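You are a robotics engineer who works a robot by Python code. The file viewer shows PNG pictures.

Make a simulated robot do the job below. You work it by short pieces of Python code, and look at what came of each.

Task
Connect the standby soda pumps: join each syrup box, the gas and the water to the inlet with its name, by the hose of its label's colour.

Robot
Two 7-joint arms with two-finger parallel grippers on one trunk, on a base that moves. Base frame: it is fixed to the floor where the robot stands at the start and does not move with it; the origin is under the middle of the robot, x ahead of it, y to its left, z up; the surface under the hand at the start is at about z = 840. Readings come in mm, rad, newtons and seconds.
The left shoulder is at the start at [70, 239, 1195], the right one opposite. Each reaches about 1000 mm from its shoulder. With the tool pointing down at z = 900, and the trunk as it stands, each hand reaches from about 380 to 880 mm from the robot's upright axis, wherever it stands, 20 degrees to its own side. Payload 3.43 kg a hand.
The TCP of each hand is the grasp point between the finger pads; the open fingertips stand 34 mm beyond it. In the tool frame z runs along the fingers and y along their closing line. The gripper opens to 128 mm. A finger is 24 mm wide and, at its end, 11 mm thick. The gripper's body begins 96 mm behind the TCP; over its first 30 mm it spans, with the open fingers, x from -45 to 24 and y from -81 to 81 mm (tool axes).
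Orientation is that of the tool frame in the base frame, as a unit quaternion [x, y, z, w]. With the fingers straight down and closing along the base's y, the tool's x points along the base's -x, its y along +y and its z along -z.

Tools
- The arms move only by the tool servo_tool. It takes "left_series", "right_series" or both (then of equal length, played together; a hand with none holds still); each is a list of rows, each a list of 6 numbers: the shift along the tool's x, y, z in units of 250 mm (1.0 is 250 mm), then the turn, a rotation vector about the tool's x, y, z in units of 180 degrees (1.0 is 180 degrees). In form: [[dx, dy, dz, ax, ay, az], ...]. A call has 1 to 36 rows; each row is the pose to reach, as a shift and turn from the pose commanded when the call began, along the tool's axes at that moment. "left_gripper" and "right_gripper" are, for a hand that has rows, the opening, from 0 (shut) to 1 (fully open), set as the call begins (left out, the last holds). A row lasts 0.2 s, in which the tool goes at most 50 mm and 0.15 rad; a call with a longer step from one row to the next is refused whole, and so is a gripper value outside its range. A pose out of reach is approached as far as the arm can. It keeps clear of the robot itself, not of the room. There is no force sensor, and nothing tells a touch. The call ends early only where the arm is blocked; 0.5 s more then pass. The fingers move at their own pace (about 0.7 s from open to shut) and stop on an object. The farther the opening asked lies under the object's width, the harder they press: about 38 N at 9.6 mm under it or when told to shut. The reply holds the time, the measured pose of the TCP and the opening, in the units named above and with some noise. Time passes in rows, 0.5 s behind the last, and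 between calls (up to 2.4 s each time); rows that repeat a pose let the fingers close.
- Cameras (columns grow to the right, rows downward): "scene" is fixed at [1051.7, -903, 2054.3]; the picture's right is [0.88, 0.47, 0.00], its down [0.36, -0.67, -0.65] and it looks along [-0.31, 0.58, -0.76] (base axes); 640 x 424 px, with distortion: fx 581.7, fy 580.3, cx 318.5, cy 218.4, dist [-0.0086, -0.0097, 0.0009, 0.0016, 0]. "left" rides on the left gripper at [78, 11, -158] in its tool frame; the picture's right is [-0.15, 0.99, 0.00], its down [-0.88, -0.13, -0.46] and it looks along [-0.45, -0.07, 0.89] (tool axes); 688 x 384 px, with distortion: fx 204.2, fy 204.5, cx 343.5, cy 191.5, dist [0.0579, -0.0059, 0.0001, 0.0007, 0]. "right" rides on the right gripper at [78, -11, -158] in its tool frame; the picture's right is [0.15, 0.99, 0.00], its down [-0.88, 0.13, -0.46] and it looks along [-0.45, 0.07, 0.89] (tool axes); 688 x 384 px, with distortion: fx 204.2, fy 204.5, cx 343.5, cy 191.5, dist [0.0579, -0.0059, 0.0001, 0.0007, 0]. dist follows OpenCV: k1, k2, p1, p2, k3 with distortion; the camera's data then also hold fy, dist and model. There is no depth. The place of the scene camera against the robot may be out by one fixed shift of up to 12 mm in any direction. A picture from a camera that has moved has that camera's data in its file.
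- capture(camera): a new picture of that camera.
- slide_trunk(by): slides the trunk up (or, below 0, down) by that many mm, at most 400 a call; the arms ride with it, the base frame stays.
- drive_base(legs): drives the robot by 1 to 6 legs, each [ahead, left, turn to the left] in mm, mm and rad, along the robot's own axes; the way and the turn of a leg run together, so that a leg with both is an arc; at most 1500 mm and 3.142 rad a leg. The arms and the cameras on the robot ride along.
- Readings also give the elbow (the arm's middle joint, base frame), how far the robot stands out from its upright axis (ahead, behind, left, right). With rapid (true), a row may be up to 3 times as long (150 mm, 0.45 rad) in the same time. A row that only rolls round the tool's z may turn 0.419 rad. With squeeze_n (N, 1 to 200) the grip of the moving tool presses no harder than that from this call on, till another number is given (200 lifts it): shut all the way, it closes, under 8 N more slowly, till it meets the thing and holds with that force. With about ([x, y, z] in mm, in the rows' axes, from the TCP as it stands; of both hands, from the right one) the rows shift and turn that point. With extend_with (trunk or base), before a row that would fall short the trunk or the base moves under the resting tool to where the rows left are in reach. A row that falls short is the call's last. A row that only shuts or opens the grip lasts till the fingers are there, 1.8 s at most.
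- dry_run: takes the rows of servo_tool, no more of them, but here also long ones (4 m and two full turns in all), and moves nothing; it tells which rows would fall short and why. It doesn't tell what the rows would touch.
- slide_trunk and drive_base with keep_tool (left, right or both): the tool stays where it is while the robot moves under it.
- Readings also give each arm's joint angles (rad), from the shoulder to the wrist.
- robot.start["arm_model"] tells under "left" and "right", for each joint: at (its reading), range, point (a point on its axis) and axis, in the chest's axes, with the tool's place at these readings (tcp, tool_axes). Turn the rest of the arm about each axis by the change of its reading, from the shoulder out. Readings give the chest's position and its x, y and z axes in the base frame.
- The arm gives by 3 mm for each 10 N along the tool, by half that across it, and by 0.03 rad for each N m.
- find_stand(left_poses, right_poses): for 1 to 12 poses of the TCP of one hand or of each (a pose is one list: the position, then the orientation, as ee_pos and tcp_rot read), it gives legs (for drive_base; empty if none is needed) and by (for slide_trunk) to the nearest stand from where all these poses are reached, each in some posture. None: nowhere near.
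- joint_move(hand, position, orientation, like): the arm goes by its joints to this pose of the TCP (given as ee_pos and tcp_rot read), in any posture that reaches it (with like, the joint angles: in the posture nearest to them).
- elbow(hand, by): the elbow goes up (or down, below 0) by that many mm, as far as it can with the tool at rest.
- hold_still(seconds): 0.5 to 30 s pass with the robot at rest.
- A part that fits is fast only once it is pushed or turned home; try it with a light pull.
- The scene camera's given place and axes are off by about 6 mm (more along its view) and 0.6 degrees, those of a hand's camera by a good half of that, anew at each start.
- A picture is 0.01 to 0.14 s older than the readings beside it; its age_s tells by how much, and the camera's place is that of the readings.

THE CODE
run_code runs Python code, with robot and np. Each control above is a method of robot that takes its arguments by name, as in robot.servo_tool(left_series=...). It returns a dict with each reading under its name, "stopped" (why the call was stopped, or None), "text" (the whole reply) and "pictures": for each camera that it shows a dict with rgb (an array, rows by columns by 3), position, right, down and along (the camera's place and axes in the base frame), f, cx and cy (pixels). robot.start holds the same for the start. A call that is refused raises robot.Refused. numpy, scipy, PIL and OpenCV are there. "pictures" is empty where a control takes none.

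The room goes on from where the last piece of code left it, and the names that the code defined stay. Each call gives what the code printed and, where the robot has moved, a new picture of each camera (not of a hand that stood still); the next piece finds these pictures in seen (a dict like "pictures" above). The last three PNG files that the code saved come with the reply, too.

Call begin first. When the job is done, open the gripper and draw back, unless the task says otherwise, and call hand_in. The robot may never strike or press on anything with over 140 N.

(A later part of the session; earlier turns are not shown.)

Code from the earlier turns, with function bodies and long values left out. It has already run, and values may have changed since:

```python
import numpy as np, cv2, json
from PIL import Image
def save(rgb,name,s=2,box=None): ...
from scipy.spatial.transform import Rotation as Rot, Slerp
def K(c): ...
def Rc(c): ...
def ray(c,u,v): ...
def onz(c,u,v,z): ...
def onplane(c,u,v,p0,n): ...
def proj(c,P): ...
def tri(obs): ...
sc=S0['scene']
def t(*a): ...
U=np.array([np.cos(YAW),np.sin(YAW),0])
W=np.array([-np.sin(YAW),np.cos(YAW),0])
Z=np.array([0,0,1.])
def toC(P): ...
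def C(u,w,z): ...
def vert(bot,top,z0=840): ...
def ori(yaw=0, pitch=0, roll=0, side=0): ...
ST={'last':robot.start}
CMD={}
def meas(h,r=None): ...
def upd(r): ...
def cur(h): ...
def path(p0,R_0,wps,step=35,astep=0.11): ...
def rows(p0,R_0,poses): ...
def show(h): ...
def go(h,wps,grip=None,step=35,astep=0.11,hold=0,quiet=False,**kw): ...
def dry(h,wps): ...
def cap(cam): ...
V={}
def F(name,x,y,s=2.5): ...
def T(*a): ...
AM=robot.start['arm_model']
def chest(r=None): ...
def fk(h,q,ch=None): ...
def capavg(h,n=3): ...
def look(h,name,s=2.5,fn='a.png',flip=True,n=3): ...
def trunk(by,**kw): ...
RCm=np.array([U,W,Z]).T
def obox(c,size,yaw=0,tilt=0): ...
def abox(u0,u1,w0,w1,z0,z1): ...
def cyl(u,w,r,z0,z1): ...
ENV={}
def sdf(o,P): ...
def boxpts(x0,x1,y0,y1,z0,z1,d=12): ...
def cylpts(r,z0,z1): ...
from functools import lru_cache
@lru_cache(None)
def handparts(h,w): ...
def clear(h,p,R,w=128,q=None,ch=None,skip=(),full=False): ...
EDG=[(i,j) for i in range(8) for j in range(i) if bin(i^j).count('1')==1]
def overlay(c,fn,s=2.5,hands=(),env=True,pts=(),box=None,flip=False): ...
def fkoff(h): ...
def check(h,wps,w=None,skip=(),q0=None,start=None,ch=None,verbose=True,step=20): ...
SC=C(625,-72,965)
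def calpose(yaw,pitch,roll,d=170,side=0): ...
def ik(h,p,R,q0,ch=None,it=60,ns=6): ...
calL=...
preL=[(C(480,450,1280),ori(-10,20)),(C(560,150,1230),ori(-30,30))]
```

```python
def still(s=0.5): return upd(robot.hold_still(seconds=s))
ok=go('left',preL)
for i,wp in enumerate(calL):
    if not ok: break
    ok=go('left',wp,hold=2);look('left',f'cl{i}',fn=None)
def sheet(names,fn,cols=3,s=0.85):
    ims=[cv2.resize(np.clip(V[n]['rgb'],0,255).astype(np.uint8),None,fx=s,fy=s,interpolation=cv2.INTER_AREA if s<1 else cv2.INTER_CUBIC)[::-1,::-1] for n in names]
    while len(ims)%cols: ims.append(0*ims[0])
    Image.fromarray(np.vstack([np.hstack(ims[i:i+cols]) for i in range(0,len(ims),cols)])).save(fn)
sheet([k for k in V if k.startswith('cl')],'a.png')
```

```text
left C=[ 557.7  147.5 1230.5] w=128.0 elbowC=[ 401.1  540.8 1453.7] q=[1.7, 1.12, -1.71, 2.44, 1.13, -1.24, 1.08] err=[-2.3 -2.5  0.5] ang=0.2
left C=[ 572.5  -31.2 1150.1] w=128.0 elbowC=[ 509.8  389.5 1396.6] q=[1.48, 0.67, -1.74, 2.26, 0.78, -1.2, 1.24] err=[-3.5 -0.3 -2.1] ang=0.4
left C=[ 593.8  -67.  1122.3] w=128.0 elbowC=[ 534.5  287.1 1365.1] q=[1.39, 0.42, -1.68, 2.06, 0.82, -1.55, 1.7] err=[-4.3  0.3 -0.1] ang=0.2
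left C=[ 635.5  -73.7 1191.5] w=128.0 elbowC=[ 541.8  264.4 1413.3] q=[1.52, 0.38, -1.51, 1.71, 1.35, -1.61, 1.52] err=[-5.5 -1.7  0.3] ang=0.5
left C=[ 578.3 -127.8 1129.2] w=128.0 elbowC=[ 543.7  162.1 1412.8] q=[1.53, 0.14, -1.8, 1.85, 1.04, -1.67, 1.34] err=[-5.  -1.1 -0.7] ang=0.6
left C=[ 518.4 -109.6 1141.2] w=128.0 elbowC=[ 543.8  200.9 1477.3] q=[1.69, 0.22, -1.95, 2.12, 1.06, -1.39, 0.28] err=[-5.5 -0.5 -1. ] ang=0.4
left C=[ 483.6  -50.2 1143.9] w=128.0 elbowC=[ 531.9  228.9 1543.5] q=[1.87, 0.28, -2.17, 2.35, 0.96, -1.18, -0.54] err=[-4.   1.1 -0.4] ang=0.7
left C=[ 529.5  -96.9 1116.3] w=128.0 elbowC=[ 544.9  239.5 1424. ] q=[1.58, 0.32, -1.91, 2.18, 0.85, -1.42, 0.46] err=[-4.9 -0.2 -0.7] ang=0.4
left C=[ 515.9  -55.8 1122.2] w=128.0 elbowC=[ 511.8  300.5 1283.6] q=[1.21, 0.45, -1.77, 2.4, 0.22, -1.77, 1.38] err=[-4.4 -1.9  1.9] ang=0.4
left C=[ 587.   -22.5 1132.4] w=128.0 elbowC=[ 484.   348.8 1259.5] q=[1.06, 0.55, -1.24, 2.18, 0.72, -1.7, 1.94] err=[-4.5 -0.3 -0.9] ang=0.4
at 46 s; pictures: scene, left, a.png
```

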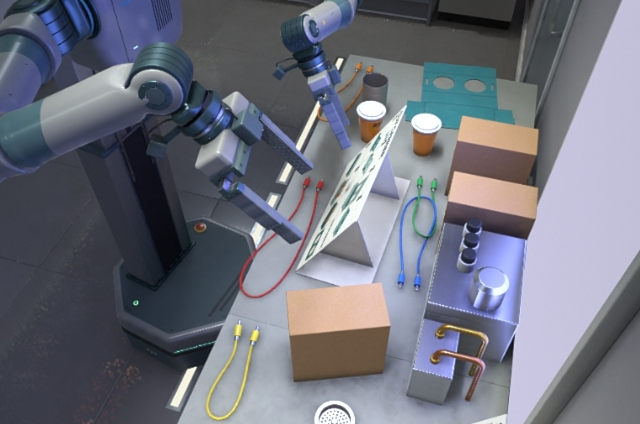

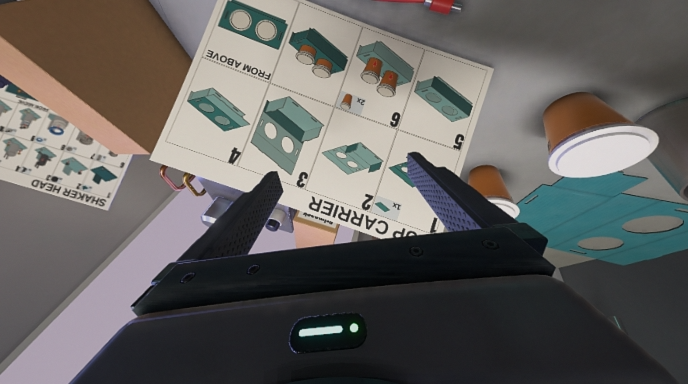

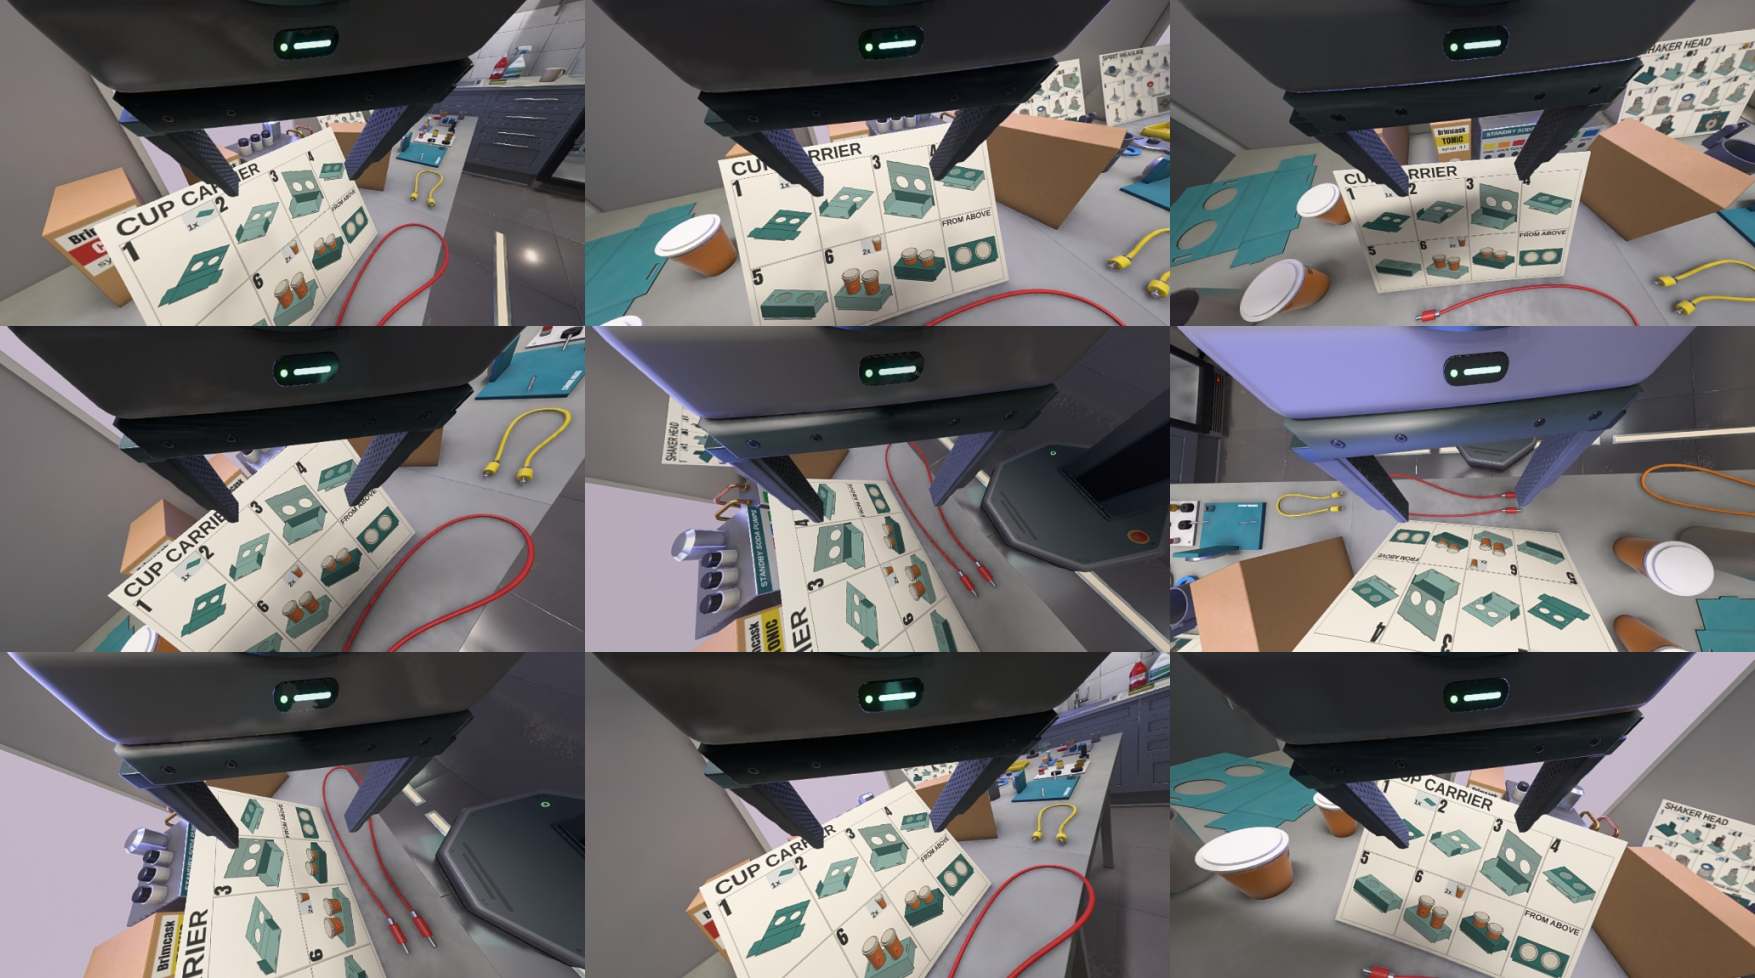

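```python
CMD.clear()
def safe(h,wps,minc=25,w=None,skip=(),verbose=False,**kw):
    if isinstance(wps,tuple): wps=[wps]
    worst,e,q=check(h,wps,w,skip,verbose=verbose)
    if worst[0]<minc or e>0.02:
        print('NOT RUN',worst,e,np.round(q,2).tolist());return False
    return go(h,wps,**kw)
safe('left',[(C(560,150,1280),ori(-20,25)),(C(560,420,1300),ori(0,20))])
calR=[calpose(35,35,0,190),calpose(5,30,0,150),calpose(0,10,0,220),calpose(-15,30,-50),calpose(10,25,-100,200),calpose(20,25,-150,220),calpose(20,30,-80),calpose(20,50,-20,180),calpose(10,30,30)]
preR=[(C(600,-450,1380),ori(0,30,-20)),(C(560,-250,1230),ori(20,30))]
print(check('right',preR+calR))
CMD.clear()
ok=safe('right',preR)
for i,wp in enumerate(calR):
    if not ok: break
    CMD.clear()
    ok=safe('right',wp,hold=2);look('right',f'cr{i}',fn=None)
sheet([k for k in V if k.startswith('cr')],'a.png')
```

```text
left C=[ 557.7  418.5 1300.4] w=128.0 elbowC=[ 225.5  635.2 1444.8] q=[1.25, 1.59, -0.97, 2.18, 1.48, -1.54, 0.79] err=[-2.3 -1.5  0.4] ang=0.0
   [ 600. -450. 1380.] (271.9, 'finger', 'sign') ikerr 0.000 [1.79, 0.98, -1.45, 1.84, -1.7, 1.42, -2.82]
   [ 560. -250. 1230.] (134.8, 'finger', 'sign') ikerr 0.000 [1.55, 0.79, -1.54, 2.16, -1.97, 1.25, -2.25]
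   [ 572.6 -108.7 1152.2] (67.3, 'finger', 'sign') ikerr 0.000 [1.39, 0.53, -1.61, 2.09, -2.22, 1.11, -2.27]
   [ 597.7  -74.4 1122.4] (58.3, 'finger', 'sign') ikerr 0.000 [1.34, 0.28, -1.59, 1.93, -2.32, 1.47, -1.75]
   [ 641.   -72.  1191.2] (59.3, 'finger', 'sign') ikerr 0.000 [1.47, 0.15, -1.45, 1.53, -1.84, 1.6, -1.99]
   [ 583.4  -17.2 1129.9] (65.8, 'finger', 'sign') ikerr 0.000 [1.48, 0.04, -1.74, 1.83, -2.2, 1.59, -2.12]
   [ 523.8  -34.8 1142.2] (69.6, 'finger', 'sign') ikerr 0.000 [2.0, -0.02, -2.25, 2.08, -2.04, 0.85, -2.96]
   [ 487.7  -92.7 1144.3] (114.7, 'finger', 'sign') ikerr 0.209 [2.36, -0.31, -2.55, 2.36, -2.67, 0.6, -2.98]
   [ 534.4  -47.3 1117. ] (88.6, 'finger', 'sign') ikerr 0.175 [1.92, 0.05, -2.3, 2.11, -2.32, 0.83, -2.64]
   [ 520.2  -90.1 1120.3] (89.6, 'finger', 'sign') ikerr 0.017 [1.19, 0.49, -1.67, 2.32, -2.84, 1.38, -2.12]
   [ 586.7 -106.7 1136. ] (78.0, 'finger', 'sign') ikerr 0.000 [1.14, 0.36, -1.32, 2.02, -2.38, 1.6, -1.5]
((58.3, 'finger', 'sign'), np.float64(0.2091664234430669), array([ 1.1,  0.4, -1.3,  2. , -2.4,  1.6, -1.5]))
right C=[ 559.4 -249.1 1230.1] w=128.2 elbowC=[ 282.4 -589.  1419.9] q=[1.51, 0.79, -1.49, 2.17, -1.98, 1.27, -2.26] err=[-0.6  0.9  0.1] ang=0.3
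right C=[ 568.9 -110.9 1151.9] w=128.2 elbowC=[ 349.9 -511.4 1355.6] q=[1.37, 0.54, -1.57, 2.1, -2.22, 1.13, -2.3] err=[-3.7 -2.3 -0.3] ang=0.3
right C=[ 598.9  -73.4 1122.5] w=128.2 elbowC=[ 402.1 -415.8 1326.2] q=[1.31, 0.28, -1.56, 1.92, -2.33, 1.48, -1.78] err=[1.2 1.  0.1] ang=0.4
right C=[ 641.6  -71.6 1191.4] w=128.2 elbowC=[ 431.1 -366.5 1388.2] q=[1.45, 0.16, -1.42, 1.54, -1.86, 1.62, -2.0] err=[0.6 0.4 0.2] ang=0.4
right C=[ 583.2  -16.3 1129.8] w=128.2 elbowC=[ 442.1 -319.1 1382.9] q=[1.47, 0.04, -1.73, 1.83, -2.22, 1.61, -2.12] err=[-0.2  0.9 -0.1] ang=0.3
right C=[ 524.3  -36.9 1142.5] w=128.2 elbowC=[ 423.1 -314.1 1577.1] q=[1.96, 0.02, -2.21, 2.08, -2.06, 0.92, -2.99] err=[ 0.4 -2.   0.3] ang=0.4
NOT RUN (114.5, 'finger', 'sign') 0.21564264890052706 [2.35, -0.31, -2.55, 2.36, -2.67, 0.61, -2.98]
at 64 s; pictures: scene, right, left, a.png
```

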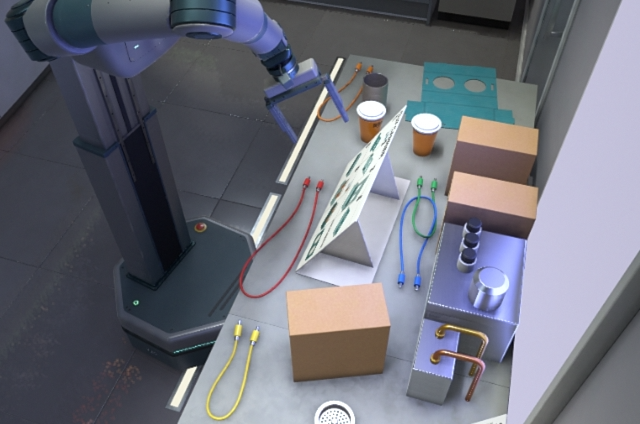

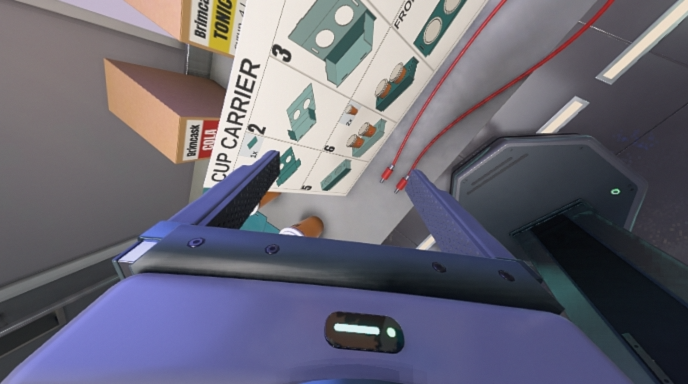

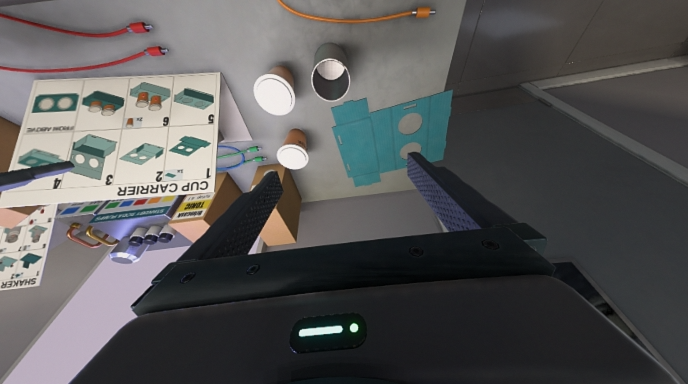

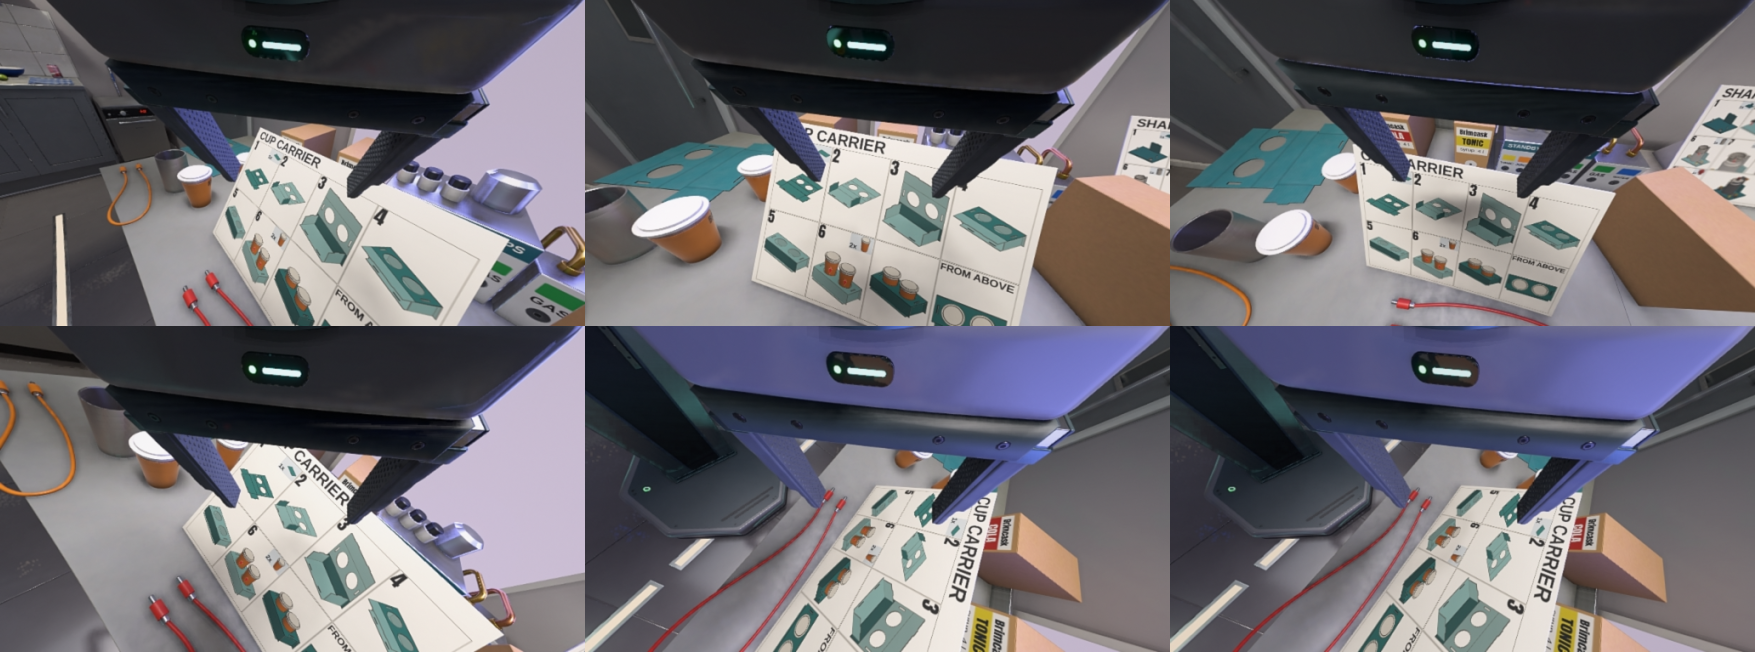

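```python
calR2=[calpose(20,50,-20,190),calpose(10,30,30),calpose(10,25,90,190),calpose(10,22,150,220),calpose(10,15,200,220)]
for i,wp in enumerate(calR2):
    CMD.clear()
    ok=safe('right',wp,hold=2)
    if not ok: break
    look('right',f'cr{5+i}',fn=None)
CMD.clear()
safe('right',(C(560,-330,1270),ori(0,15,180)))
# rectify onto the sign
o=ENV['sign'];SP0=o[1].copy();SRm=o[2].copy()
ex=-SRm[:,1];ey=-SRm[:,2];en=-SRm[:,0]
gx,gy=np.meshgrid(np.arange(-230,230,0.7),np.arange(-165,165,0.7))
def handmask(h):
    m=np.full((384,688),255,np.uint8)
    if h=='left': poly=[(0,384),(60,384),(125,295),(160,255),(228,185),(272,163),(290,175),(290,200),(262,247),(428,228),(400,180),(400,145),(425,147),(530,218),(560,228),(565,275),(688,370),(688,384)]
    else: poly=[(0,365),(108,275),(108,250),(160,212),(235,158),(270,143),(287,150),(287,180),(252,222),(425,242),(400,195),(402,163),(425,165),(470,195),(545,270),(570,300),(630,384),(0,384)]
    cv2.fillPoly(m,[np.array(poly,np.int32)],0);return cv2.erode(m,np.ones((5,5),np.uint8))
HM={h:handmask(h) for h in('left','right')}
def rectify(c,P,shape):
    uv=proj(c,P.reshape(-1,3)).astype(np.float32).reshape(*shape,2)
    im=cv2.remap(c['rgb'].astype(np.float32),uv[...,0],uv[...,1],cv2.INTER_CUBIC)
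    m=cv2.remap(HM[c['hand']],uv[...,0],uv[...,1],cv2.INTER_NEAREST) if 'hand' in c else None
    return im,m
PG=SP0+gx[...,None]*ex+gy[...,None]*ey
names=[k for k in V if k[:2] in('cl','cr')]
RE={n:rectify(V[n],PG,gx.shape) for n in names}
ims=[cv2.resize((RE[n][0]*(RE[n][1][...,None]>0)).clip(0,255).astype(np.uint8),None,fx=.5,fy=.5,interpolation=cv2.INTER_AREA) for n in names]
while len(ims)%5: ims.append(0*ims[0])
Image.fromarray(np.vstack([np.hstack(ims[i:i+5]) for i in range(0,len(ims),5)])).save('a.png');print(names)
```

```text
right C=[ 513.7  -91.8 1126.4] w=128.2 elbowC=[ 339.3 -490.7 1285.4] q=[1.19, 0.5, -1.68, 2.34, -2.86, 1.39, -2.12] err=[ 0.7  0.9 -0.3] ang=0.5
right C=[ 587.1 -107.  1136.6] w=128.2 elbowC=[ 361.2 -441.6 1256.9] q=[1.1, 0.36, -1.27, 2.02, -2.4, 1.62, -1.54] err=[ 0.5 -0.3  0.6] ang=0.4
right C=[ 556.1 -137.6 1135.9] w=128.2 elbowC=[ 341.4 -455.7 1236.1] q=[1.03, 0.4, -1.16, 2.09, -2.34, 1.75, -0.55] err=[ 0.6  2.5 -1.3] ang=0.2
right C=[ 504.8 -121.9 1151.2] w=128.2 elbowC=[ 363.2 -458.3 1282.7] q=[1.16, 0.41, -1.3, 2.21, -2.21, 1.76, 0.71] err=[-0.4 -0.8  0.1] ang=0.2
right C=[ 516.4  -72.4 1164.1] w=128.2 elbowC=[ 401.2 -409.1 1310.8] q=[1.26, 0.27, -1.34, 2.05, -2.04, 1.76, 1.63] err=[-0.1 -0.4 -0. ] ang=0.1
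right C=[ 558.4 -331.8 1270.3] w=128.2 elbowC=[ 293.1 -581.2 1393. ] q=[1.42, 0.76, -1.18, 1.97, -1.77, 1.72, 0.93] err=[-1.6 -1.8  0.3] ang=0.5
['cl0', 'cl1', 'cl2', 'cl3', 'cl4', 'cl5', 'cl6', 'cl7', 'cl8', 'cr0', 'cr1', 'cr2', 'cr3', 'cr4', 'cr5', 'cr6', 'cr7', 'cr8', 'cr9']
at 80 s; pictures: scene, right, a.png
```

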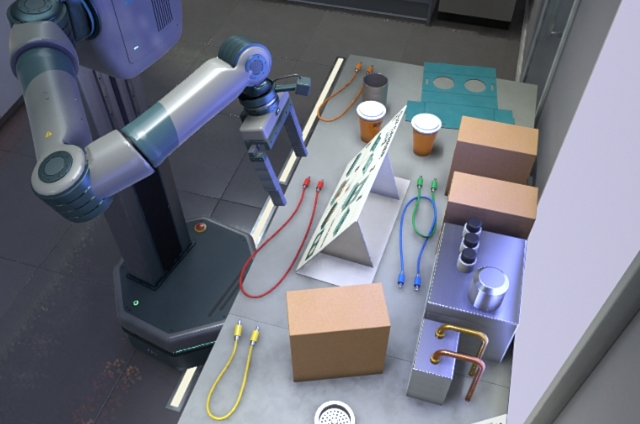

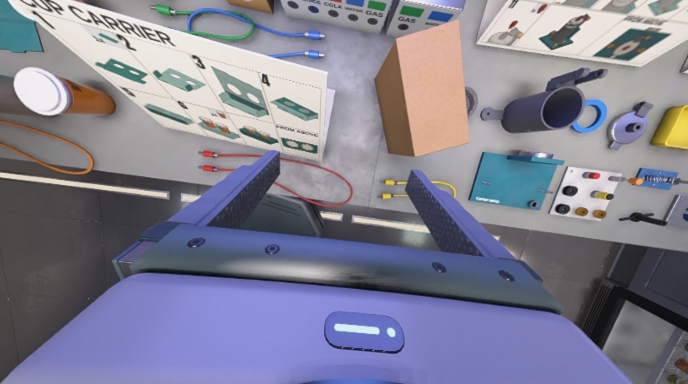

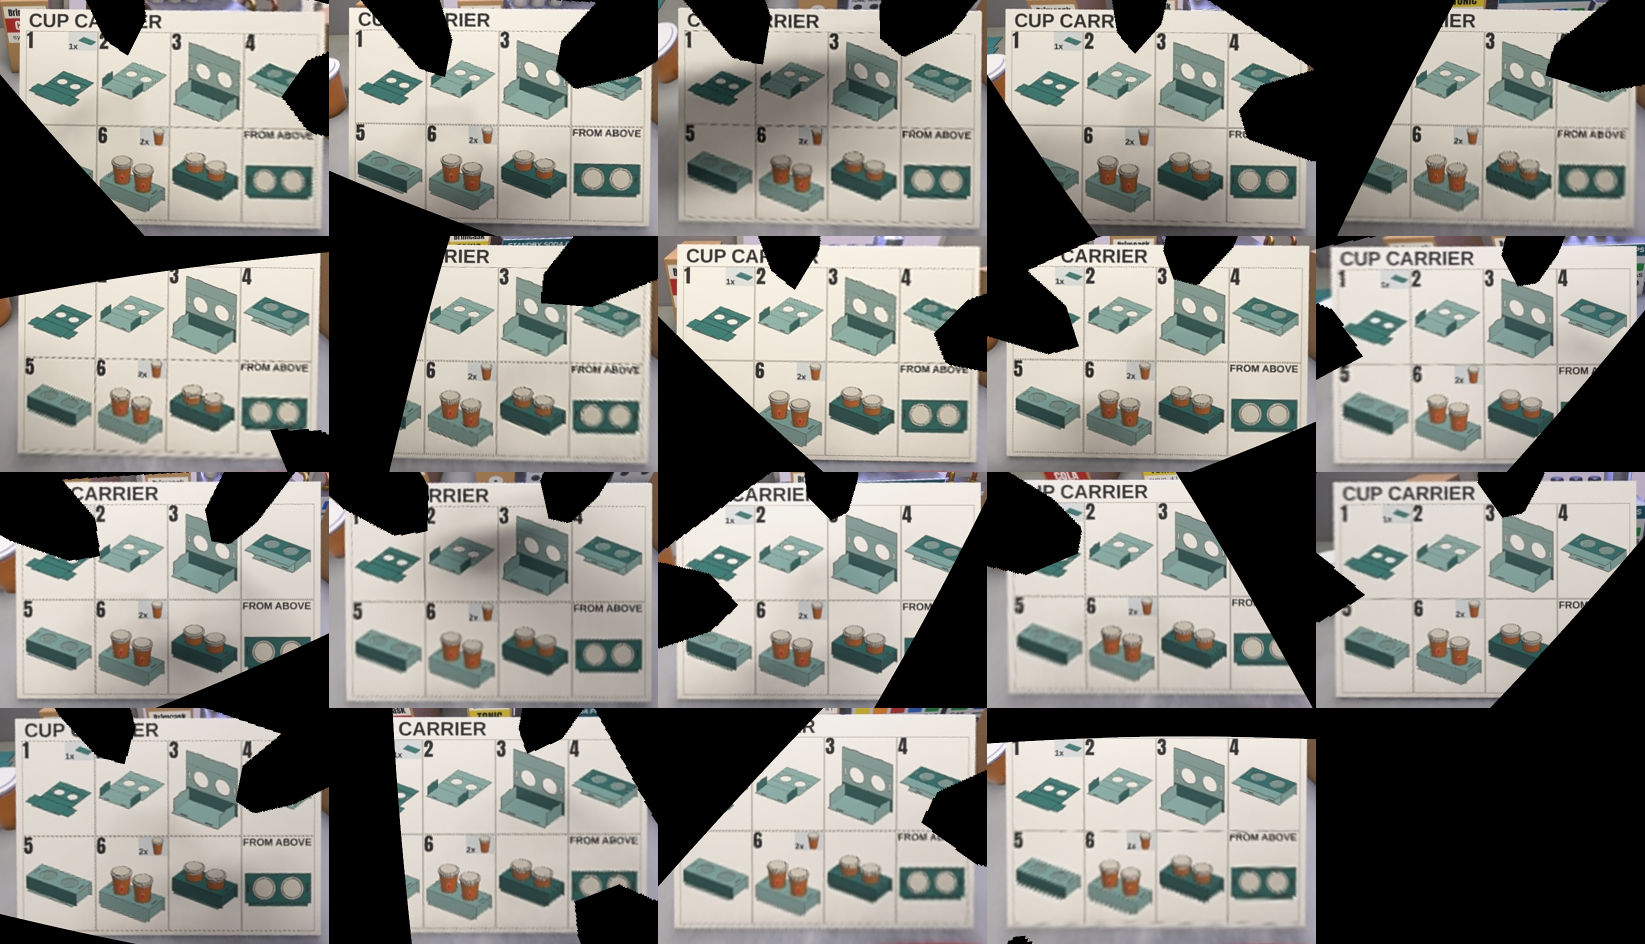

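```python
from scipy.optimize import least_squares
def gray(im):
    g=np.log(im.mean(2).clip(5,None)).astype(np.float32);return cv2.GaussianBlur(g,(0,0),1.6)
def subpix(r):
    _,mx,_,(x,y)=cv2.minMaxLoc(r)
    if not(0<x<r.shape[1]-1 and 0<y<r.shape[0]-1): return None
    gxx=(r[y,x+1]-r[y,x-1])/2;gyy=(r[y+1,x]-r[y-1,x])/2
    H=np.array([[r[y,x+1]+r[y,x-1]-2*r[y,x],(r[y+1,x+1]+r[y-1,x-1]-r[y+1,x-1]-r[y-1,x+1])/4],[0,r[y+1,x]+r[y-1,x]-2*r[y,x]]]);H[1,0]=H[0,1]
    d=-np.linalg.solve(H,[gxx,gyy])
    return x+d[0],y+d[1],mx
CAL={'left':np.zeros(6),'right':np.zeros(6)}
def corr(c,x=None):
    if c.get('corr') or 'hand' not in c: return c
    x=CAL[c['hand']] if x is None else x
    R=Rc(c);u_,_,v_=np.linalg.svd(R);R=u_@v_
    d=dict(c);d['position']=np.array(c['position'])+R@x[:3];R2=R@Rot.from_rotvec(x[3:6]/1000).as_matrix()
    d['right'],d['down'],d['along']=R2.T;d['corr']=True;return d
def matchall(PG,names):
    RE={n:rectify(corr(V[n]),PG,gx.shape) for n in names};G={n:gray(RE[n][0]) for n in names}
    obs=[];k=0;hw=18;sr=16
    for ref in('cl8','cr1','cl1'):
        m=cv2.erode(RE[ref][1],np.ones((2*hw+5,2*hw+5),np.uint8));m[:50]=0;m[-45:]=0;m[:,:55]=0;m[:,-45:]=0
        cs=cv2.goodFeaturesToTrack(G[ref],45,0.05,28,mask=m,blockSize=15)[:,0].astype(int)
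        for x,y in cs:
            tp=G[ref][y-hw:y+hw+1,x-hw:x+hw+1]
            for n in names:
                sl=np.s_[y-hw-sr:y+hw+sr+1,x-hw-sr:x+hw+sr+1]
                s=subpix(cv2.matchTemplate(G[n][sl],tp,cv2.TM_CCOEFF_NORMED))
                if s is None or s[2]<.9: continue
                xx,yy=x+s[0]-sr,y+s[1]-sr
                if RE[n][1][int(yy)-hw:int(yy)+hw+1,int(xx)-hw:int(xx)+hw+1].min()==0: continue
                P=PG[y,x]+(xx-x)*(PG[0,1]-PG[0,0])+(yy-y)*(PG[1,0]-PG[0,0])
                obs.append((k,n,*proj(corr(V[n]),P)[0]))
            k+=1
    return obs
def solve(obs,names,per=False):
    ids=np.array([o[0] for o in obs]);vi=np.array([names.index(o[1]) for o in obs]);uv=np.array([o[2:] for o in obs])
    c0=V[names[0]]
    nd=cv2.undistortPointsIter(uv[:,None],K(c0),np.array(c0['dist']),None,None,(3,100,1e-9))[:,0];nd=np.c_[nd,np.ones(len(nd))]
    def cams(x):
        return [corr(V[n],(x[:6] if V[n]['hand']=='left' else x[6:12])+(x[15+6*i:21+6*i] if per else 0)) for i,n in enumerate(names)]
    def f(x):
        cs=cams(x);O=np.array([c['position'] for c in cs])[vi];Rs=np.array([Rc(c) for c in cs])[vi]
        D=np.einsum('nij,nj->ni',Rs,nd);n=en+x[13]/1000*ex+x[14]/1000*ey;p0=SP0+x[12]*en
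        tt=((p0-O)@n)/(D@n);P=O+D*tt[:,None]
        wt=(D@n/np.linalg.norm(D,axis=1))**2/tt**2
        M=np.stack([np.bincount(ids,P[:,k]*wt)/np.maximum(1e-12,np.bincount(ids,wt)) for k in range(3)],1)[ids]
        pc=np.einsum('nij,ni->nj',Rs,M-O);r=((pc[:,:2]/pc[:,2:]-nd[:,:2])*204).ravel()
        return np.r_[r,x[15:]*np.tile([1/.3]*3+[1/1.]*3,len(names))*.5] if per else r
    x0=np.r_[CAL['left'],CAL['right'],0,0,0,np.zeros(6*len(names) if per else 0)]
    s=least_squares(f,x0,loss='soft_l1',f_scale=.4)
    r=f(s.x)[:2*len(obs)].reshape(-1,2)
    print('rms0',np.sqrt(np.mean(f(x0)**2)),'rms',np.sqrt(np.mean(r**2)),'n',len(obs))
    np.set_printoptions(precision=2)
    print(s.x[:6],s.x[6:12],s.x[12:15])
    print({n:np.round(r[vi==i].mean(0),2).tolist() for i,n in enumerate(names)})
    np.set_printoptions(precision=1)
    return s.x
obs=matchall(PG,names);x=solve(obs,names)
CAL['left']=x[:6];CAL['right']=x[6:12]
PG2=PG+en*(x[12]-x[13]/1000*gx-x[14]/1000*gy)[...,None]
obs=matchall(PG2,names);x=solve(obs,names);x2=solve(obs,names,True)
```

```text
rms0 1.2847917010232317 rms 0.5133143463250307 n 1753
[ -2.35  -0.28  -3.24  -6.33  18.75 -19.73] [-2.54  1.4  -0.72 -7.02  9.88 -9.61] [1.88 5.22 9.37]
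{'cl0': [0.37, 0.38], 'cl1': [0.13, -0.74], 'cl2': [0.3, -0.44], 'cl3': [-0.09, 0.68], 'cl4': [0.15, 0.28], 'cl5': [0.15, 0.82], 'cl6': [-0.21, -0.32], 'cl7': [-0.33, 0.34], 'cl8': [-0.49, -0.76], 'cr0': [-0.57, 0.27], 'cr1': [-0.24, -0.23], 'cr2': [0.66, 0.31], 'cr3': [-0.56, 0.53], 'cr4': [-0.05, 0.07], 'cr5': [-0.08, -0.48], 'cr6': [1.09, 0.11], 'cr7': [0.4, -0.52], 'cr8': [-0.02, 0.46], 'cr9': [-0.27, -0.53]}
rms0 0.5814245439648004 rms 0.5150279362831579 n 1796
[ -2.19  -0.26  -3.16  -6.2   18.33 -19.83] [-2.52  1.51 -0.68 -6.7   9.93 -9.78] [1.91 4.88 9.68]
{'cl0': [0.37, 0.38], 'cl1': [0.12, -0.75], 'cl2': [0.3, -0.44], 'cl3': [-0.11, 0.67], 'cl4': [0.16, 0.29], 'cl5': [0.16, 0.81], 'cl6': [-0.21, -0.32], 'cl7': [-0.33, 0.35], 'cl8': [-0.5, -0.76], 'cr0': [-0.58, 0.25], 'cr1': [-0.23, -0.23], 'cr2': [0.67, 0.32], 'cr3': [-0.56, 0.54], 'cr4': [-0.06, 0.08], 'cr5': [-0.08, -0.46], 'cr6': [1.08, 0.12], 'cr7': [0.41, -0.52], 'cr8': [-0.01, 0.46], 'cr9': [-0.28, -0.53]}
rms0 0.5724121156162046 rms 0.14644774783175982 n 1796
[-0.53  1.43 -2.12 -1.95  6.04 -2.48] [-0.56  2.26  0.37 -3.51 -4.05  8.23] [ 2.28 -7.48  8.51]
{'cl0': [0.02, 0.01], 'cl1': [0.01, -0.01], 'cl2': [0.01, -0.01], 'cl3': [0.01, 0.0], 'cl4': [0.01, -0.01], 'cl5': [0.0, 0.0], 'cl6': [-0.0, -0.02], 'cl7': [0.01, 0.01], 'cl8': [0.0, -0.0], 'cr0': [-0.01, 0.01], 'cr1': [0.0, -0.0], 'cr2': [0.01, 0.01], 'cr3': [-0.01, 0.02], 'cr4': [-0.0, -0.0], 'cr5': [-0.02, -0.11], 'cr6': [0.02, -0.0], 'cr7': [0.01, -0.01], 'cr8': [0.01, -0.0], 'cr9': [-0.0, -0.0]}
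at 80 s; pictures: none, as the robot has not moved
```

```python
for i,n in enumerate(names):
    h=V[n]['hand'];d=x2[15+6*i:21+6*i];R=Rc(V[n]);Rt=V[n]['tcp'][1]
    print(n,'dpos',toC(R@d[:3]),'drot world',toC(R@d[3:]),'drot tool',Rt.T@R@d[3:],np.round(V[n]['q'],1), 'cam in tool',Rt.T@(V[n]['position']-V[n]['tcp'][0]))
```

```text
cl0 dpos [0.  0.1 0.4] drot world [-0.5 -0.4  0.9] drot tool [-0.5 -0.6 -0.8] [ 1.5  0.7 -1.7  2.3  0.8 -1.2  1.2] cam in tool [  77.8   10.6 -158.5]
cl1 dpos [-0.5  0.3 -0.9] drot world [0.2 1.  0.1] drot tool [-0.1  1.  -0. ] [ 1.4  0.4 -1.7  2.1  0.8 -1.6  1.7] cam in tool [  77.4   10.5 -159.1]
cl2 dpos [-0.3  0.4 -0.4] drot world [ 1.5  1.  -0. ] drot tool [-1.5  1.   0.3] [ 1.5  0.4 -1.5  1.7  1.3 -1.6  1.5] cam in tool [  77.8   11.1 -158.2]
cl3 dpos [ 0.2 -0.2  0.1] drot world [-0.9 -0.7 -0.4] drot tool [ 0.4 -1.2 -0.2] [ 1.5  0.1 -1.8  1.8  1.  -1.7  1.3] cam in tool [  78.1   11.7 -158.7]
cl4 dpos [ 0.  -0.2 -0.2] drot world [-0.6 -0.1  0.3] drot tool [-0.3 -0.4 -0.5] [ 1.7  0.2 -1.9  2.1  1.1 -1.4  0.3] cam in tool [  77.4   11.9 -158. ]
cl5 dpos [-0.4 -0.1  0. ] drot world [-0.4  2.1 -0.5] drot tool [-0.1 -2.2 -0. ] [ 1.9  0.3 -2.2  2.4  1.  -1.2 -0.5] cam in tool [  77.2   13.3 -158.3]
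cl6 dpos [-0.1  0.1 -0.3] drot world [1.5 0.1 0.6] drot tool [0.3 1.5 0.1] [ 1.6  0.3 -1.9  2.2  0.8 -1.4  0.5] cam in tool [  76.3   12.1 -159.5]
cl7 dpos [-0.2 -0.3  0.2] drot world [-0.7  0.1 -1.4] drot tool [ 1.3 -0.6  0.4] [ 1.2  0.5 -1.8  2.4  0.2 -1.8  1.4] cam in tool [  79.7   12.3 -157.7]
cl8 dpos [-0.7 -0.3  0. ] drot world [-0.7  1.1 -2.3] drot tool [1.  1.9 1.5] [ 1.1  0.6 -1.2  2.2  0.7 -1.7  1.9] cam in tool [  77.1   11.8 -158.1]
cr0 dpos [ 0.3  0.  -0.1] drot world [-0.  -1.6 -1. ] drot tool [ 1.4 -1.3  0.3] [ 1.4  0.5 -1.6  2.1 -2.2  1.1 -2.3] cam in tool [  79.6  -10.7 -160.4]
cr1 dpos [-0.  -0.2 -0.1] drot world [-0.6  0.8 -0.4] drot tool [0.7 0.8 0. ] [ 1.3  0.3 -1.6  1.9 -2.3  1.5 -1.8] cam in tool [  77.6  -12.2 -158.8]
cr2 dpos [ 0.1  0.7 -0.1] drot world [ 2.2 -0.1  1. ] drot tool [-2.4 -0.1 -0.6] [ 1.5  0.2 -1.4  1.5 -1.9  1.6 -2. ] cam in tool [  79.3  -13.9 -159. ]
cr3 dpos [ 0.3 -0.1  0.9] drot world [-0.5 -1.  -0. ] drot tool [ 1.  -0.6 -0.1] [ 1.5  0.  -1.7  1.8 -2.2  1.6 -2.1] cam in tool [  79.2   -9.9 -158.1]
cr4 dpos [ 0.1 -0.  -0.3] drot world [ 0.3  0.2 -0.3] drot tool [-0.1 -0.2  0.4] [ 2.   0.  -2.2  2.1 -2.1  0.9 -3. ] cam in tool [  77.2  -11.5 -159.8]
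cr5 dpos [-0.2 -0.3  0. ] drot world [-1.3 -0.3  0.2] drot tool [ 0.6  0.4 -1.2] [ 1.2  0.5 -1.7  2.3 -2.9  1.4 -2.1] cam in tool [  78.9  -11.7 -159.4]
cr6 dpos [0.5 1.3 0.1] drot world [ 1.1 -0.1  0.2] drot tool [-1.1  0.2  0.3] [ 1.1  0.4 -1.3  2.  -2.4  1.6 -1.5] cam in tool [  79.4  -13.1 -160.1]
cr7 dpos [0.1 0.4 0.6] drot world [ 1.7 -0.3  0.8] drot tool [-0.6  1.8 -0. ] [ 1.   0.4 -1.2  2.1 -2.3  1.8 -0.5] cam in tool [  75.8  -13.9 -159.9]
cr8 dpos [-0.  -0.2 -0.2] drot world [-1.2  0.5 -0.4] drot tool [-0.7 -1.2 -0. ] [ 1.2  0.4 -1.3  2.2 -2.2  1.8  0.7] cam in tool [  76.5  -11.  -159.4]
cr9 dpos [0.3 0.1 1.2] drot world [ 0.6 -0.6  0.1] drot tool [0.7 0.5 0.1] [ 1.3  0.3 -1.3  2.  -2.   1.8  1.6] cam in tool [  76.    -9.5 -158.3]
at 80 s; pictures: none, as the robot has not moved
```

```python
np.set_printoptions(precision=2)
def rep(h,r,c):
    p,R=meas(h,r);print(r['time'],toC(p),'cam',toC(c['position']),'in tool',R.T@(c['position']-p),(R.T@Rc(c))[:,2]*100,r[h+'_joint angles'])
for wp in [(C(600,-330,1270),ori(0,15,150)),(C(560,-330,1270),ori(0,15,180))]:
    CMD.clear();go('right',wp)
    r=ST['last'];print(r['pictures'].keys())
    if 'right' in r['pictures']: rep('right',r,r['pictures']['right'])
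    rep('right',r,cap('right'))
    for i in range(3):
        r=still(1.0);rep('right',r,cap('right'))
np.set_printoptions(precision=1)
```

```text
right C=[ 602.85 -330.07 1270.4 ] w=128.2 elbowC=[ 312.45 -564.7  1409.8 ] q=[1.46, 0.7, -1.23, 1.83, -1.8, 1.68, 0.35] err=[ 2.85 -0.07  0.4 ] ang=0.3
dict_keys([])
81.7 [ 602.85 -330.07 1270.4 ] cam [ 620.01 -282.42 1437.5 ] in tool [  75.71  -10.81 -156.97] [-45.03   6.62  89.04] [1.456, 0.703, -1.234, 1.827, -1.805, 1.677, 0.347]
82.7 [ 602.54 -329.6  1270.6 ] cam [ 617.82 -280.65 1437.9 ] in tool [  74.98  -12.49 -157.61] [-45.     6.4   89.07] [1.456, 0.703, -1.234, 1.831, -1.806, 1.677, 0.351]
83.7 [ 602.52 -329.7  1270.6 ] cam [ 617.8  -280.75 1437.9 ] in tool [  74.98  -12.49 -157.61] [-45.01   6.4   89.07] [1.456, 0.703, -1.234, 1.831, -1.806, 1.677, 0.351]
84.7 [ 602.52 -329.7  1270.6 ] cam [ 617.8  -280.75 1437.9 ] in tool [  74.98  -12.49 -157.61] [-45.01   6.4   89.07] [1.456, 0.703, -1.234, 1.831, -1.806, 1.677, 0.351]
right C=[ 558.28 -329.55 1269.7 ] w=128.2 elbowC=[ 287.52 -578.03 1397.2 ] q=[1.41, 0.76, -1.18, 1.97, -1.79, 1.72, 0.94] err=[-1.72  0.45 -0.3 ] ang=0.3
dict_keys([])
86.2 [ 558.28 -329.55 1269.7 ] cam [ 591.3 -320.6 1442.6] in tool [  76.46   -9.04 -158.55] [-45.     6.37  89.08] [1.412, 0.761, -1.175, 1.972, -1.787, 1.721, 0.935]
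87.2 [ 558.39 -328.96 1269.1 ] cam [ 591.08 -319.64 1441.4 ] in tool [  75.71   -9.67 -158.17] [-44.79   6.65  89.16] [1.41, 0.761, -1.176, 1.972, -1.787, 1.723, 0.935]
88.2 [ 558.39 -328.96 1269.2 ] cam [ 591.08 -319.64 1441.5 ] in tool [  76.03   -9.64 -158.02] [-44.94   6.64  89.08] [1.41, 0.761, -1.176, 1.972, -1.787, 1.723, 0.935]
89.2 [ 558.3  -328.94 1269.2 ] cam [ 591.08 -319.64 1441.5 ] in tool [  75.81   -9.65 -158.14] [-44.77   6.65  89.17] [1.41, 0.761, -1.176, 1.972, -1.787, 1.723, 0.935]
at 89 s; pictures: scene
```

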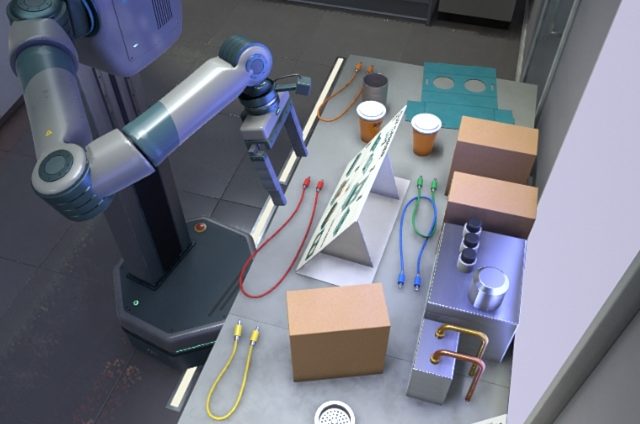

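```python
NOM={'left':np.array([78,11,-158.]),'right':np.array([78,-11,-158.])}
RTC={h:Rot.from_matrix(np.array([V[n]['tcp'][1].T@Rc(V[n]) for n in names if V[n]['hand']==h])).mean().as_matrix() for h in NOM}
Vb={n:dict(V[n]) for n in names}
for n in names:
    h=V[n]['hand'];Rt=Rc(V[n])@RTC[h].T
    V[n]['alt']=V[n]['tcp'][0]+Rt@NOM[h]
    pf,Rf,_,_=fk(h,V[n]['q'])
    print(n,'cam-alt',toC(V[n]['position']-V[n]['alt']),'tcp-fk',toC(V[n]['tcp'][0]-pf),'rot vs quat',1000*Rot.from_matrix(Rt@V[n]['tcp'][1].T).as_rotvec(),'rot vs fk',toC(1000*Rot.from_matrix(Rt@Rf.T).as_rotvec()))
for a in(-1,0,0.5,1,2):
    for n in names: V[n]['position']=Vb[n]['position']*(1-a)+a*V[n]['alt']
    print('a',a);solve(obs,names)
for n in names: V[n]['position']=Vb[n]['position']
```

```text
cl0 cam-alt [-0.4 -0.5  0.7] tcp-fk [ 4.  -2.3 -6.5] rot vs quat [-0.3 -1.7 -1.7] rot vs fk [ 3.5  6.4 -1.3]
cl1 cam-alt [-0.1 -0.6  1.4] tcp-fk [ 5.1 -3.1 -1.6] rot vs quat [ 0.9 -0.6 -1.6] rot vs fk [0.7 4.3 0. ]
cl2 cam-alt [0.  0.2 0.1] tcp-fk [ 5.6 -4.6 -7.5] rot vs quat [-0.3  1.4  1.5] rot vs fk [2.1 4.3 1.1]
cl3 cam-alt [-0.4  0.8  0.5] tcp-fk [ 5.1 -4.7 -4.5] rot vs quat [1.4 2.6 0.4] rot vs fk [4.6 3.  0.7]
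cl4 cam-alt [ 0.4 -1.   0.4] tcp-fk [ 4.3 -4.2 -1.8] rot vs quat [-0.5  0.1 -0.8] rot vs fk [ 2.5  3.4 -2.3]
cl5 cam-alt [-0.7 -2.   0.4] tcp-fk [ 4.9 -3.2 -3.4] rot vs quat [2.2 0.8 0.6] rot vs fk [3.5 4.8 0.3]
cl6 cam-alt [ 0.  -1.7  2.1] tcp-fk [ 4.6 -3.9 -9.6] rot vs quat [-1.2 -0.2  0.9] rot vs fk [ 2.2  5.3 -1.8]
cl7 cam-alt [ 0.3  2.  -0.8] tcp-fk [ 3.7 -4.4 -6.2] rot vs quat [-0.7 -1.2  1.1] rot vs fk [3.6 6.1 0.9]
cl8 cam-alt [0.4 1.4 0. ] tcp-fk [ 4.5 -3.2 -5.8] rot vs quat [0.3 1.3 1.5] rot vs fk [4.2 5.8 0.2]
cr0 cam-alt [-2.3 -1.5  0.9] tcp-fk [ 3.7 -1.4 -6.1] rot vs quat [-0.8  0.5 -1.7] rot vs fk [-0.6  5.2 -2.2]
cr1 cam-alt [-0.  -1.2  0.7] tcp-fk [ 2.5  0.8 -6.2] rot vs quat [ 0.6  1.5 -0.3] rot vs fk [ 1.5  4.6 -0.5]
cr2 cam-alt [-1.5 -3.4  0.6] tcp-fk [ 5.4  1.  -6.5] rot vs quat [-2.3  0.  -1.6] rot vs fk [-2.5  4.6 -1.4]
cr3 cam-alt [-1.2 -0.3 -0.6] tcp-fk [ 4.   0.6 -6.3] rot vs quat [-0.7 -1.2 -3.1] rot vs fk [-0.7  5.7 -1.8]
cr4 cam-alt [-0.8  0.5  1.6] tcp-fk [ 3.9 -0.1 -5. ] rot vs quat [-2.1  0.2  1.4] rot vs fk [-0.6  2.8  1.2]
cr5 cam-alt [-1.3 -0.9  0.8] tcp-fk [ 3.8 -0.  -4.4] rot vs quat [3.1 0.2 2.9] rot vs fk [ 1.3  2.4 -0.3]
cr6 cam-alt [-2.8 -1.5  0.7] tcp-fk [ 4.4 -1.3 -5.2] rot vs quat [ 0.5  0.2 -0. ] rot vs fk [-0.7  5.2 -1.9]
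cr7 cam-alt [-2.6 -2.7  0.7] tcp-fk [ 4.5  1.3 -7.4] rot vs quat [-0.1 -2.   2.1] rot vs fk [1.  2.6 1.6]
cr8 cam-alt [-1.6 -0.9  0.8] tcp-fk [ 4.5  0.7 -4.5] rot vs quat [0.6 0.6 0.8] rot vs fk [ 1.4  3.5 -0.1]
cr9 cam-alt [-2.6 -1.2 -0.3] tcp-fk [ 6.1  1.5 -2.7] rot vs quat [-0.1  2.1  1.5] rot vs fk [ 0.1  3.9 -0.1]
a -1
rms0 1.2031801956692538 rms 1.0262879688418896 n 1796
[ -4.68   5.7  -23.24 -10.77  30.76 -40.63] [ -3.69   7.94 -19.42 -10.37  22.88 -30.81] [ 2.75 21.13 14.88]
{'cl0': [0.81, 0.13], 'cl1': [0.86, -1.56], 'cl2': [0.29, -0.82], 'cl3': [-0.26, 1.02], 'cl4': [0.14, 0.91], 'cl5': [0.3, 1.46], 'cl6': [-0.66, -0.57], 'cl7': [-0.82, 1.68], 'cl8': [-0.57, -1.82], 'cr0': [-1.03, 0.57], 'cr1': [-0.1, -0.75], 'cr2': [1.42, 0.98], 'cr3': [-1.32, 0.77], 'cr4': [0.24, -0.2], 'cr5': [-0.16, -0.46], 'cr6': [1.15, 0.88], 'cr7': [0.9, -1.3], 'cr8': [-0.38, 0.49], 'cr9': [-0.79, -1.2]}
a 0
rms0 0.5814245439648004 rms 0.5150279362831579 n 1796
[ -2.19  -0.26  -3.16  -6.2   18.33 -19.83] [-2.52  1.51 -0.68 -6.7   9.93 -9.78] [1.91 4.88 9.68]
{'cl0': [0.37, 0.38], 'cl1': [0.12, -0.75], 'cl2': [0.3, -0.44], 'cl3': [-0.11, 0.67], 'cl4': [0.16, 0.29], 'cl5': [0.16, 0.81], 'cl6': [-0.21, -0.32], 'cl7': [-0.33, 0.35], 'cl8': [-0.5, -0.76], 'cr0': [-0.58, 0.25], 'cr1': [-0.23, -0.23], 'cr2': [0.67, 0.32], 'cr3': [-0.56, 0.54], 'cr4': [-0.06, 0.08], 'cr5': [-0.08, -0.46], 'cr6': [1.08, 0.12], 'cr7': [0.41, -0.52], 'cr8': [-0.01, 0.46], 'cr9': [-0.28, -0.53]}
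a 0.5
rms0 0.4959593026547777 rms 0.36279367434963533 n 1796
[-0.95  0.34 -1.3  -3.35 12.05 -8.72] [-2.    1.87  0.83 -4.48  2.73  1.37] [ 1.74 -1.89  8.89]
{'cl0': [0.09, 0.57], 'cl1': [-0.25, -0.31], 'cl2': [0.31, -0.25], 'cl3': [0.03, 0.42], 'cl4': [0.13, 0.04], 'cl5': [0.08, 0.59], 'cl6': [0.02, -0.17], 'cl7': [-0.06, -0.25], 'cl8': [-0.4, -0.2], 'cr0': [-0.32, 0.07], 'cr1': [-0.28, 0.06], 'cr2': [0.21, -0.01], 'cr3': [-0.23, 0.37], 'cr4': [-0.31, 0.22], 'cr5': [-0.07, -0.35], 'cr6': [1.04, -0.34], 'cr7': [0.13, -0.17], 'cr8': [0.15, 0.43], 'cr9': [-0.03, -0.14]}
a 1
rms0 0.682307315145865 rms 0.4223251076379929 n 1796
[ 0.46  2.53 -3.7  -1.41  6.53  0.31] [-1.45  3.82 -1.85 -3.1  -4.07 10.82] [ 1.35 -8.23  9.26]
{'cl0': [-0.18, 0.66], 'cl1': [-0.63, 0.06], 'cl2': [0.28, -0.08], 'cl3': [0.13, 0.07], 'cl4': [0.1, -0.3], 'cl5': [-0.03, 0.26], 'cl6': [0.24, -0.13], 'cl7': [0.18, -0.96], 'cl8': [-0.28, 0.27], 'cr0': [-0.13, -0.2], 'cr1': [-0.35, 0.36], 'cr2': [-0.3, -0.29], 'cr3': [0.05, 0.18], 'cr4': [-0.63, 0.26], 'cr5': [-0.09, -0.33], 'cr6': [0.95, -0.82], 'cr7': [-0.12, 0.16], 'cr8': [0.37, 0.33], 'cr9': [0.26, 0.12]}
a 2
rms0 1.359947226753388 rms 0.8874849214897711 n 1796
[  2.97  12.96 -26.02  -0.89  -2.05  17.31] [ -0.89  14.02 -24.43  -3.09 -15.43  27.38] [  0.13 -20.84  11.05]
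{'cl0': [-0.59, 0.74], 'cl1': [-1.2, 0.68], 'cl2': [0.2, 0.28], 'cl3': [0.29, -0.58], 'cl4': [-0.05, -0.81], 'cl5': [-0.31, -0.19], 'cl6': [0.55, -0.08], 'cl7': [0.56, -2.3], 'cl8': [0.13, 1.06], 'cr0': [0.05, -0.81], 'cr1': [-0.46, 1.02], 'cr2': [-1.42, -0.58], 'cr3': [0.47, -0.05], 'cr4': [-1.38, 0.36], 'cr5': [-0.17, -0.29], 'cr6': [0.66, -1.62], 'cr7': [-0.65, 0.79], 'cr8': [0.68, 0.21], 'cr9': [0.68, 0.63]}
at 89 s; pictures: none, as the robot has not moved
```

```python
for n in names: V[n]['position']=.5*(Vb[n]['position']+V[n]['alt'])
x2=solve(obs,names,True)
CAL['left']=x2[:6].copy();CAL['right']=x2[6:12].copy()
SIGN=(SP0+x2[12]*en,en+x2[13]/1000*ex+x2[14]/1000*ey)
def capavg(h,n=3):
    cs=[cap(h) for i in range(n)]
    c=dict(cs[-1]);c['rgb']=np.mean([x['rgb'].astype(np.float32) for x in cs],0)
    if h!='scene':
        c['hand']=h;p,R=meas(h);c['q']=ST['last'][h+'_joint angles'];c['width']=ST['last'][h+'_gripper_width']
        Rt=Rot.from_matrix(np.array([Rc(c)@RTC[h].T,R])).mean().as_matrix()
        pt=.5*(p+np.array(c['position'])-Rt@NOM[h])
        c['tcp']=(pt,Rt);c['read']=(p,R)
        c['position']=pt+Rt@NOM[h];c['right'],c['down'],c['along']=(Rt@RTC[h]).T
        c=corr(c)
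    return c
def toolcam(h,c):
    d=dict(c);d['corr']=False;d['hand']=h;d['position']=NOM[h].copy();d['right'],d['down'],d['along']=RTC[h].T;return corr(d)
def F(name,x,y,s=2.5): return (corr(V[name]),(688*s-x)/s-0.5,(384*s-y)/s-0.5)
for h,n,fn in(('left','cl8','a.png'),('right','cr8','b.png')):
    tc=toolcam(h,V[n]);print(h,tc['position'])
    overlay(tc,fn,8,env=False,pts=[np.array([[x,y,z] for x in(-12,12) for y in(-75,-64,64,75) for z in(34,0)])],box=(240,130,460,230))
```

```text
rms0 0.4882716366878138 rms 0.1459630764596112 n 1796
[ 0.14  1.25 -1.86 -1.81  6.98 -4.07] [-0.92  2.52  0.37 -3.49 -3.01  6.68] [ 1.92 -6.68  8.47]
{'cl0': [0.01, 0.01], 'cl1': [0.0, -0.0], 'cl2': [0.01, -0.01], 'cl3': [0.01, 0.0], 'cl4': [0.01, -0.01], 'cl5': [0.0, 0.0], 'cl6': [0.0, -0.01], 'cl7': [0.01, -0.01], 'cl8': [0.0, 0.0], 'cr0': [-0.0, 0.01], 'cr1': [0.0, 0.0], 'cr2': [0.01, 0.0], 'cr3': [-0.0, 0.02], 'cr4': [-0.01, 0.0], 'cr5': [-0.02, -0.11], 'cr6': [0.02, -0.0], 'cr7': [0.01, -0.0], 'cr8': [0.01, -0.0], 'cr9': [0.0, -0.0]}
left [  77.7   11.1 -160.2]
right [  75.5  -11.6 -158.8]
at 89 s; pictures: a.png, b.png
```

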